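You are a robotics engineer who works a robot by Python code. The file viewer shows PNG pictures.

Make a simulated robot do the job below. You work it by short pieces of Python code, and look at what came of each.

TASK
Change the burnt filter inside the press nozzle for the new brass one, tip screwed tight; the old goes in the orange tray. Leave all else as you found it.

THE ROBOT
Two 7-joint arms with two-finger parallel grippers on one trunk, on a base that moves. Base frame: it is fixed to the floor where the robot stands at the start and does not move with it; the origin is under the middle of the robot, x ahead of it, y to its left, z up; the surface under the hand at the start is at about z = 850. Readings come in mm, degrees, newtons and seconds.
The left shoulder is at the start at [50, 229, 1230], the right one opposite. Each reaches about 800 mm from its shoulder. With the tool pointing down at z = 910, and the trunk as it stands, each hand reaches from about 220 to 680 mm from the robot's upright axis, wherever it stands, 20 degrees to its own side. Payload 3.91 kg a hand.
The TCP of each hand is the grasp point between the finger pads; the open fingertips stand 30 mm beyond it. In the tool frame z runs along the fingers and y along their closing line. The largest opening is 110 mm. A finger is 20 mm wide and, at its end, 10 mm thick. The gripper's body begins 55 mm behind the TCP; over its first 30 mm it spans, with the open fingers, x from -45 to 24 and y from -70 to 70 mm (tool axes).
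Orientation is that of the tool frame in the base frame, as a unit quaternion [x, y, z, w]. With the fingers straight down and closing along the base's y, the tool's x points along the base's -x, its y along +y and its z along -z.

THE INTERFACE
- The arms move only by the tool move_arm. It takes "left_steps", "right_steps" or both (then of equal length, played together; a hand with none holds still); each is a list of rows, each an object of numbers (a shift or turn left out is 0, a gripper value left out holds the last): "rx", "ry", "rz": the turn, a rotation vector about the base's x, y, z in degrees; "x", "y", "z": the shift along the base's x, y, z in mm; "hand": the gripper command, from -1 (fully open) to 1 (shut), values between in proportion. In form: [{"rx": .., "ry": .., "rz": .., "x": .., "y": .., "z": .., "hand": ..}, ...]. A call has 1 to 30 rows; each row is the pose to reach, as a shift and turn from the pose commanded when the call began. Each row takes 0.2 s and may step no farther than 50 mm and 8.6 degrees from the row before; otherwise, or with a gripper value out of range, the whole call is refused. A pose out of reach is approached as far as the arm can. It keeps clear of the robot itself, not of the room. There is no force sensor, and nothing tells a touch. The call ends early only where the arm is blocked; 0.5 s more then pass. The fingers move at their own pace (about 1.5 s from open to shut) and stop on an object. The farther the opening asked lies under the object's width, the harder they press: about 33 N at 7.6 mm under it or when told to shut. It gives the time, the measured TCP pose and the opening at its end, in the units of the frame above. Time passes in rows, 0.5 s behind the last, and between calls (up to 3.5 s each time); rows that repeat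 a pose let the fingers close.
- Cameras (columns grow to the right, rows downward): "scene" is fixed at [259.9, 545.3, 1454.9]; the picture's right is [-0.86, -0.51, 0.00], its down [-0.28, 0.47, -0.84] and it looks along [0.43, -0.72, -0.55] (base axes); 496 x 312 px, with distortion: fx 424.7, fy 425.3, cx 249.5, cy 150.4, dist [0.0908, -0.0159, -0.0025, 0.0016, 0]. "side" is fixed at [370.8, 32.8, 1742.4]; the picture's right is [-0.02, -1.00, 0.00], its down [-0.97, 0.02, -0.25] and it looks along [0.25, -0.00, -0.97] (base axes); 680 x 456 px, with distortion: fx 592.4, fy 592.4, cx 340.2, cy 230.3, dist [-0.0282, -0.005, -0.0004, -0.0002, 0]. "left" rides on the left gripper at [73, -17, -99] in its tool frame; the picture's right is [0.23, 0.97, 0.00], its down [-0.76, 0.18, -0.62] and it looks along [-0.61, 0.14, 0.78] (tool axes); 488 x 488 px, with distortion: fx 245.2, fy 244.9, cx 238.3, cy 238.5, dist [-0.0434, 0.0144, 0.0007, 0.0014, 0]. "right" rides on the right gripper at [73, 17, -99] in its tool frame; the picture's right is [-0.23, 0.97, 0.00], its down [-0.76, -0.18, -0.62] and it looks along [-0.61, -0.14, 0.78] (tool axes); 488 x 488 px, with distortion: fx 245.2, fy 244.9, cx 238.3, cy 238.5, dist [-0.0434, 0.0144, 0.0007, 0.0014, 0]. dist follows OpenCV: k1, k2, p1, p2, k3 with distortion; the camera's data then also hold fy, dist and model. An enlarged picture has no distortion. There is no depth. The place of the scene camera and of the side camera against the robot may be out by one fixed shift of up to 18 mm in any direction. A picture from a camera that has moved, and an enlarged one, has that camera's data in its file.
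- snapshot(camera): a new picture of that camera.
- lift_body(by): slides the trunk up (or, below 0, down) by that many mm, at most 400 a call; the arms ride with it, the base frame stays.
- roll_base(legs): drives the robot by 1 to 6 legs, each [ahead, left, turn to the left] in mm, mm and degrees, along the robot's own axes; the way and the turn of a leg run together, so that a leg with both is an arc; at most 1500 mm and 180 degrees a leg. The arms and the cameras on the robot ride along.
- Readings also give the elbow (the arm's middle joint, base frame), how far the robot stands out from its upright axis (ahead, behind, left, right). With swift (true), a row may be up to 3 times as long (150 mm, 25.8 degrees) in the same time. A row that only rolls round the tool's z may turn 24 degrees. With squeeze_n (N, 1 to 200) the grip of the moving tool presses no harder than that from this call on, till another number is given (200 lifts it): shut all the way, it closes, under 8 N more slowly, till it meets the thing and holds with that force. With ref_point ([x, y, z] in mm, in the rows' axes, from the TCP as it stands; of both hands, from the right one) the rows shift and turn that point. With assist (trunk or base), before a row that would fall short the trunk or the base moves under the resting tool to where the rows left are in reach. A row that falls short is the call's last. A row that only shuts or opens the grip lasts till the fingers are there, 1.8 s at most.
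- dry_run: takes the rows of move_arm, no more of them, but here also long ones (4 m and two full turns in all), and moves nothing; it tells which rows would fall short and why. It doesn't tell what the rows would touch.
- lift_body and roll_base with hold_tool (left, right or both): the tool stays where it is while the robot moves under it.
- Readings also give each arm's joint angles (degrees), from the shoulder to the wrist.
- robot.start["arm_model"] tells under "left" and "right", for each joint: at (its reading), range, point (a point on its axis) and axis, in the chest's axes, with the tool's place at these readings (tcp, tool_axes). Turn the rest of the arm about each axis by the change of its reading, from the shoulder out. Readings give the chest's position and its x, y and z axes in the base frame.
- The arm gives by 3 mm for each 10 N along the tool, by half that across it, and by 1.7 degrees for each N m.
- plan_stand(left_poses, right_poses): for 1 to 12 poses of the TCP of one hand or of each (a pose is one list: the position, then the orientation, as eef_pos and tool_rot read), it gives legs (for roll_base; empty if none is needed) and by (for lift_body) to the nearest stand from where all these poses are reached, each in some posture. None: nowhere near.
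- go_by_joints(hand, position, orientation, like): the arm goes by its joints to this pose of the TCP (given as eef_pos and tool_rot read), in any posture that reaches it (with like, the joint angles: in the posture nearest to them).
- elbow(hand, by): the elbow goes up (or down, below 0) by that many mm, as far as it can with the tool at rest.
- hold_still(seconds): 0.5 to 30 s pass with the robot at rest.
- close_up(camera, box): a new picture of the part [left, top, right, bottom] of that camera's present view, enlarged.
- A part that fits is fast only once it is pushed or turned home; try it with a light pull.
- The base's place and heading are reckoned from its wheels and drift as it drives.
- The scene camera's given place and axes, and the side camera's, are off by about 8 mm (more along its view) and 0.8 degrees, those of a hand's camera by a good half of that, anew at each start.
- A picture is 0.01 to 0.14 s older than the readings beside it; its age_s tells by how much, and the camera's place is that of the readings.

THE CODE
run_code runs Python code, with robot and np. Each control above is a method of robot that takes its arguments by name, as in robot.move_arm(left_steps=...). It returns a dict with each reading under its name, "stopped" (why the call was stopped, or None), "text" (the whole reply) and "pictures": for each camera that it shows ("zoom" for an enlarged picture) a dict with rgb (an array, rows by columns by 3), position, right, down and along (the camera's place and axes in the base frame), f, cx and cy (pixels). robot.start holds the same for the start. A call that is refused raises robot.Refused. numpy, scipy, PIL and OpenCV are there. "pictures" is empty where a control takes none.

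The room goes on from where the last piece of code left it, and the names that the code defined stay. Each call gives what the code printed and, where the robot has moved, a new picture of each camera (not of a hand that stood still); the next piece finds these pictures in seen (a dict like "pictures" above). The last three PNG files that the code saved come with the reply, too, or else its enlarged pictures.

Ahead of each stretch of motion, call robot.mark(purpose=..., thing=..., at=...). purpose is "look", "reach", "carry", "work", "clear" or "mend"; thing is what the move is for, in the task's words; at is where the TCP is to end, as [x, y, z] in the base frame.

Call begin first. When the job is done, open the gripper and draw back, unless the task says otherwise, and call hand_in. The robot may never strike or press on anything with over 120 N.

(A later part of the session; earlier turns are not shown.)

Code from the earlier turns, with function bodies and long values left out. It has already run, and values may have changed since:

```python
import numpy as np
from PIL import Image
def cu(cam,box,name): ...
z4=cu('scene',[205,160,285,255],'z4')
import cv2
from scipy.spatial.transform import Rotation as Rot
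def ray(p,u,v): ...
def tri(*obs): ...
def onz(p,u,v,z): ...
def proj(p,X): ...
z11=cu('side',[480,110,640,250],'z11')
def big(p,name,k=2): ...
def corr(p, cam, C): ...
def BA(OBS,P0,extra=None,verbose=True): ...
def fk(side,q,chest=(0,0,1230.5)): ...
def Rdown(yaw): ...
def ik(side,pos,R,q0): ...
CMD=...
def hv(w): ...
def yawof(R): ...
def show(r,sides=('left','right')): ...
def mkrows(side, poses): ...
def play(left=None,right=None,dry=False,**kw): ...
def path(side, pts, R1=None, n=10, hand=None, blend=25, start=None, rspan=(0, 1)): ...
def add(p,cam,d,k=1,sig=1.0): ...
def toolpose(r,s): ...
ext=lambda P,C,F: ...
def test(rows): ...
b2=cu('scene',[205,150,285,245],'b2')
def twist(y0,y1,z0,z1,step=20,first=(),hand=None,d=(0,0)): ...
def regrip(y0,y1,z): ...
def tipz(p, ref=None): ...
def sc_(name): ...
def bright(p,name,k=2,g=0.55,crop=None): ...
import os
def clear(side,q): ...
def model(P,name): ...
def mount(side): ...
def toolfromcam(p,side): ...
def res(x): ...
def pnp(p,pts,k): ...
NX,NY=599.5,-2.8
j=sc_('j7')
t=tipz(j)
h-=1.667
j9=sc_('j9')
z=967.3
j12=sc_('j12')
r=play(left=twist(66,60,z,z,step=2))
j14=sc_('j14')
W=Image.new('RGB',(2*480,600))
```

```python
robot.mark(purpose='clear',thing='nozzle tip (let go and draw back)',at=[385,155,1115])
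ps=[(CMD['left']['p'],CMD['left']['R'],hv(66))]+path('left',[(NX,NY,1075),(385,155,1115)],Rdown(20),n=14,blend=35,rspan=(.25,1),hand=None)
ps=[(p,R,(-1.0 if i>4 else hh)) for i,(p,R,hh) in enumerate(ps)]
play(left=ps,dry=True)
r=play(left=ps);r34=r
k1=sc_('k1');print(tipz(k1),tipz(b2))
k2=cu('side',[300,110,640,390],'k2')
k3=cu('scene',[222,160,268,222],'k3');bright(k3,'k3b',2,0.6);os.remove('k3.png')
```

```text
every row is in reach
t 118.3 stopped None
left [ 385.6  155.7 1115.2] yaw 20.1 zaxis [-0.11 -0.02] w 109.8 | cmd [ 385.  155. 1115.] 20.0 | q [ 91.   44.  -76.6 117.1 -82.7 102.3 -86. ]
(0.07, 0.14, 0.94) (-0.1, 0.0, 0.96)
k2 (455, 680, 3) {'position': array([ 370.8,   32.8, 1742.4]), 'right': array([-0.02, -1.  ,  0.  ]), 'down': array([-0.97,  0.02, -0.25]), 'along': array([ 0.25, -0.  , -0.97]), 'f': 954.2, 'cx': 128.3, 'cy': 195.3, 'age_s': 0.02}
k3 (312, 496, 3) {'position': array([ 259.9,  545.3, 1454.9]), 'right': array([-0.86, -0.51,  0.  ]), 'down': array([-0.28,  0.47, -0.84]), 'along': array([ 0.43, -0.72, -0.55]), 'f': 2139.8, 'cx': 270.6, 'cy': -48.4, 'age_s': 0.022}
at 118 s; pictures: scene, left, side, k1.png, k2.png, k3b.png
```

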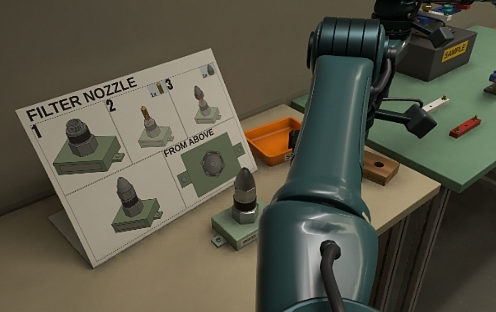

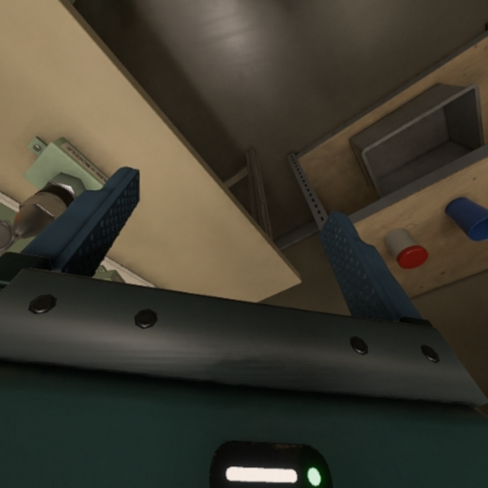

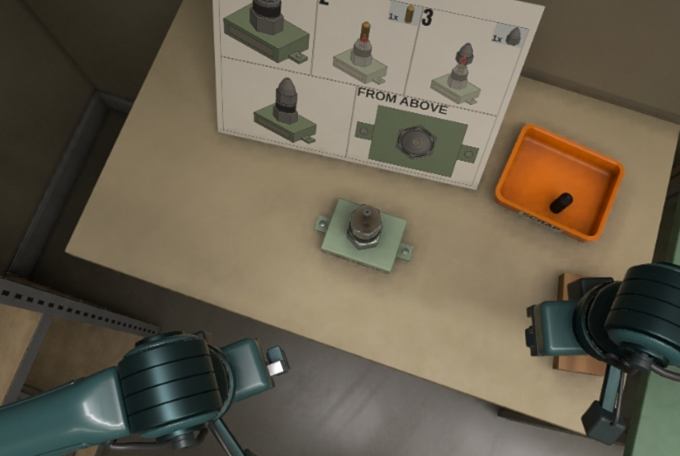

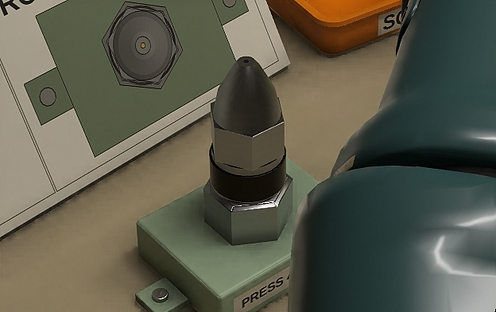

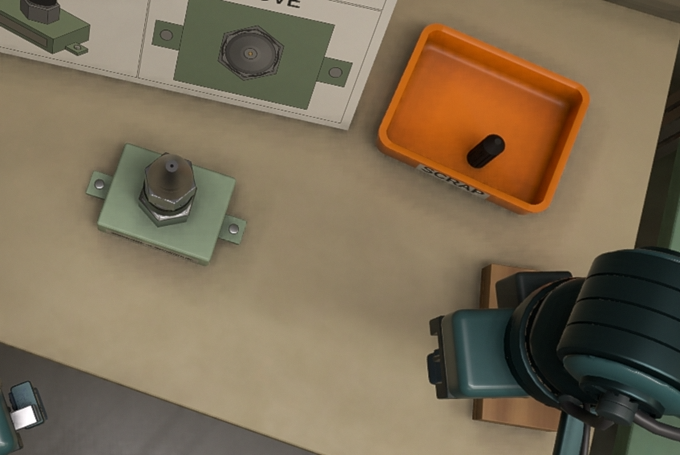

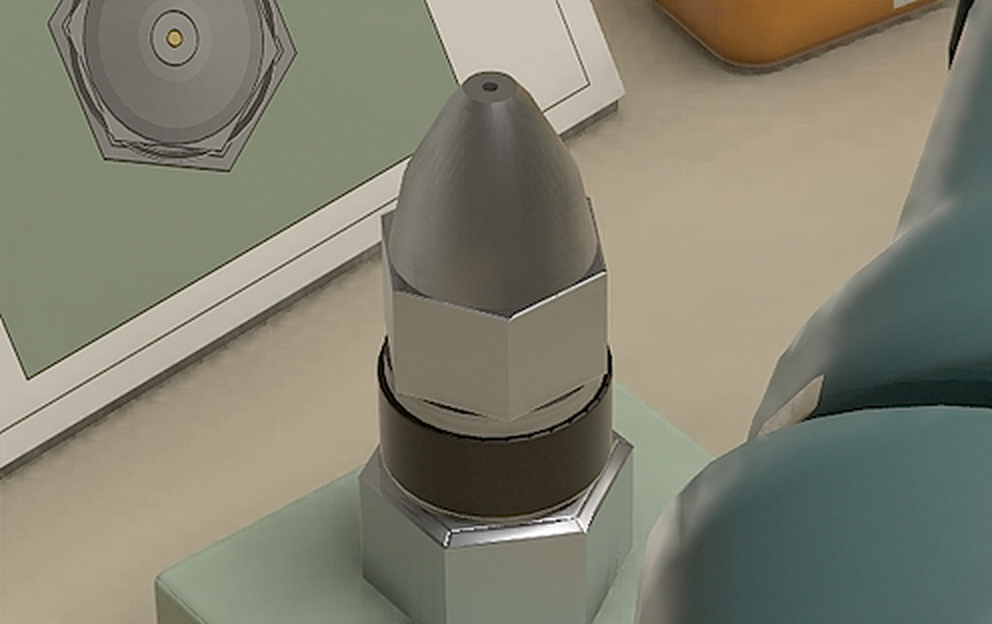

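```python
k4=robot.close_up(camera='scene',box=[205,160,285,255])['pictures']['zoom']
def shift(a,b,box):
    g=lambda q:cv2.resize(cv2.GaussianBlur(cv2.cvtColor(q['rgb'],cv2.COLOR_RGB2GRAY).astype(np.float32),(0,0),.7),None,fx=16,fy=16,interpolation=cv2.INTER_CUBIC)
    A,B=g(a),g(b);l,t,r_,b_=[16*v for v in box]
    m=cv2.matchTemplate(B[t-48:b_+48,l-48:r_+48],A[t:b_,l:r_],cv2.TM_CCOEFF_NORMED);_,mx,_,loc=cv2.minMaxLoc(m)
    return (loc[0]-48)/16,(loc[1]-48)/16,round(mx,3)
print('tip top px',shift(z4,k4,(230,18,262,42)),'base px',shift(z4,k4,(140,248,185,285)),'(1.47 px per mm)')
k5=robot.close_up(camera='side',box=[480,110,640,250])['pictures']['zoom']
print('tray px',shift(z11,k5,(200,30,280,110)))
k6=cu('right',[100,90,280,290],'k6')
```

```text
tip top px (0.0, 0.0, 0.999) base px (-0.0625, 0.0, 0.996) (1.47 px per mm)
tray px (0.0, 0.0, 0.999)
k6 (488, 488, 3) {'position': array([ 356. , -180.9, 1209.8]), 'right': array([0.23, 0.97, 0.  ]), 'down': array([ 0.76, -0.18,  0.62]), 'along': array([ 0.6 , -0.14, -0.78]), 'f': 583.3, 'cx': 362.9, 'cy': 363.5, 'age_s': 0.024}
at 118 s; pictures: k6.png
```

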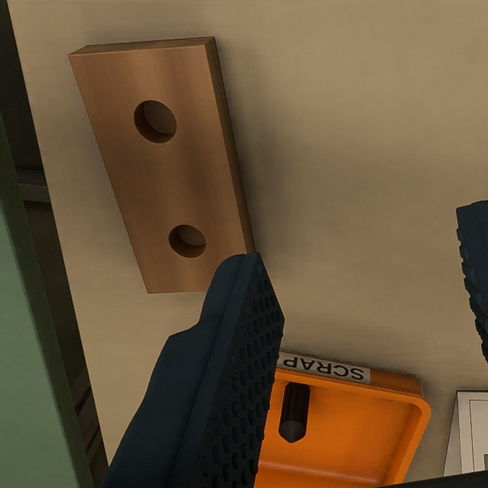

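Request:
hand_in()

```text
Handed in.
```

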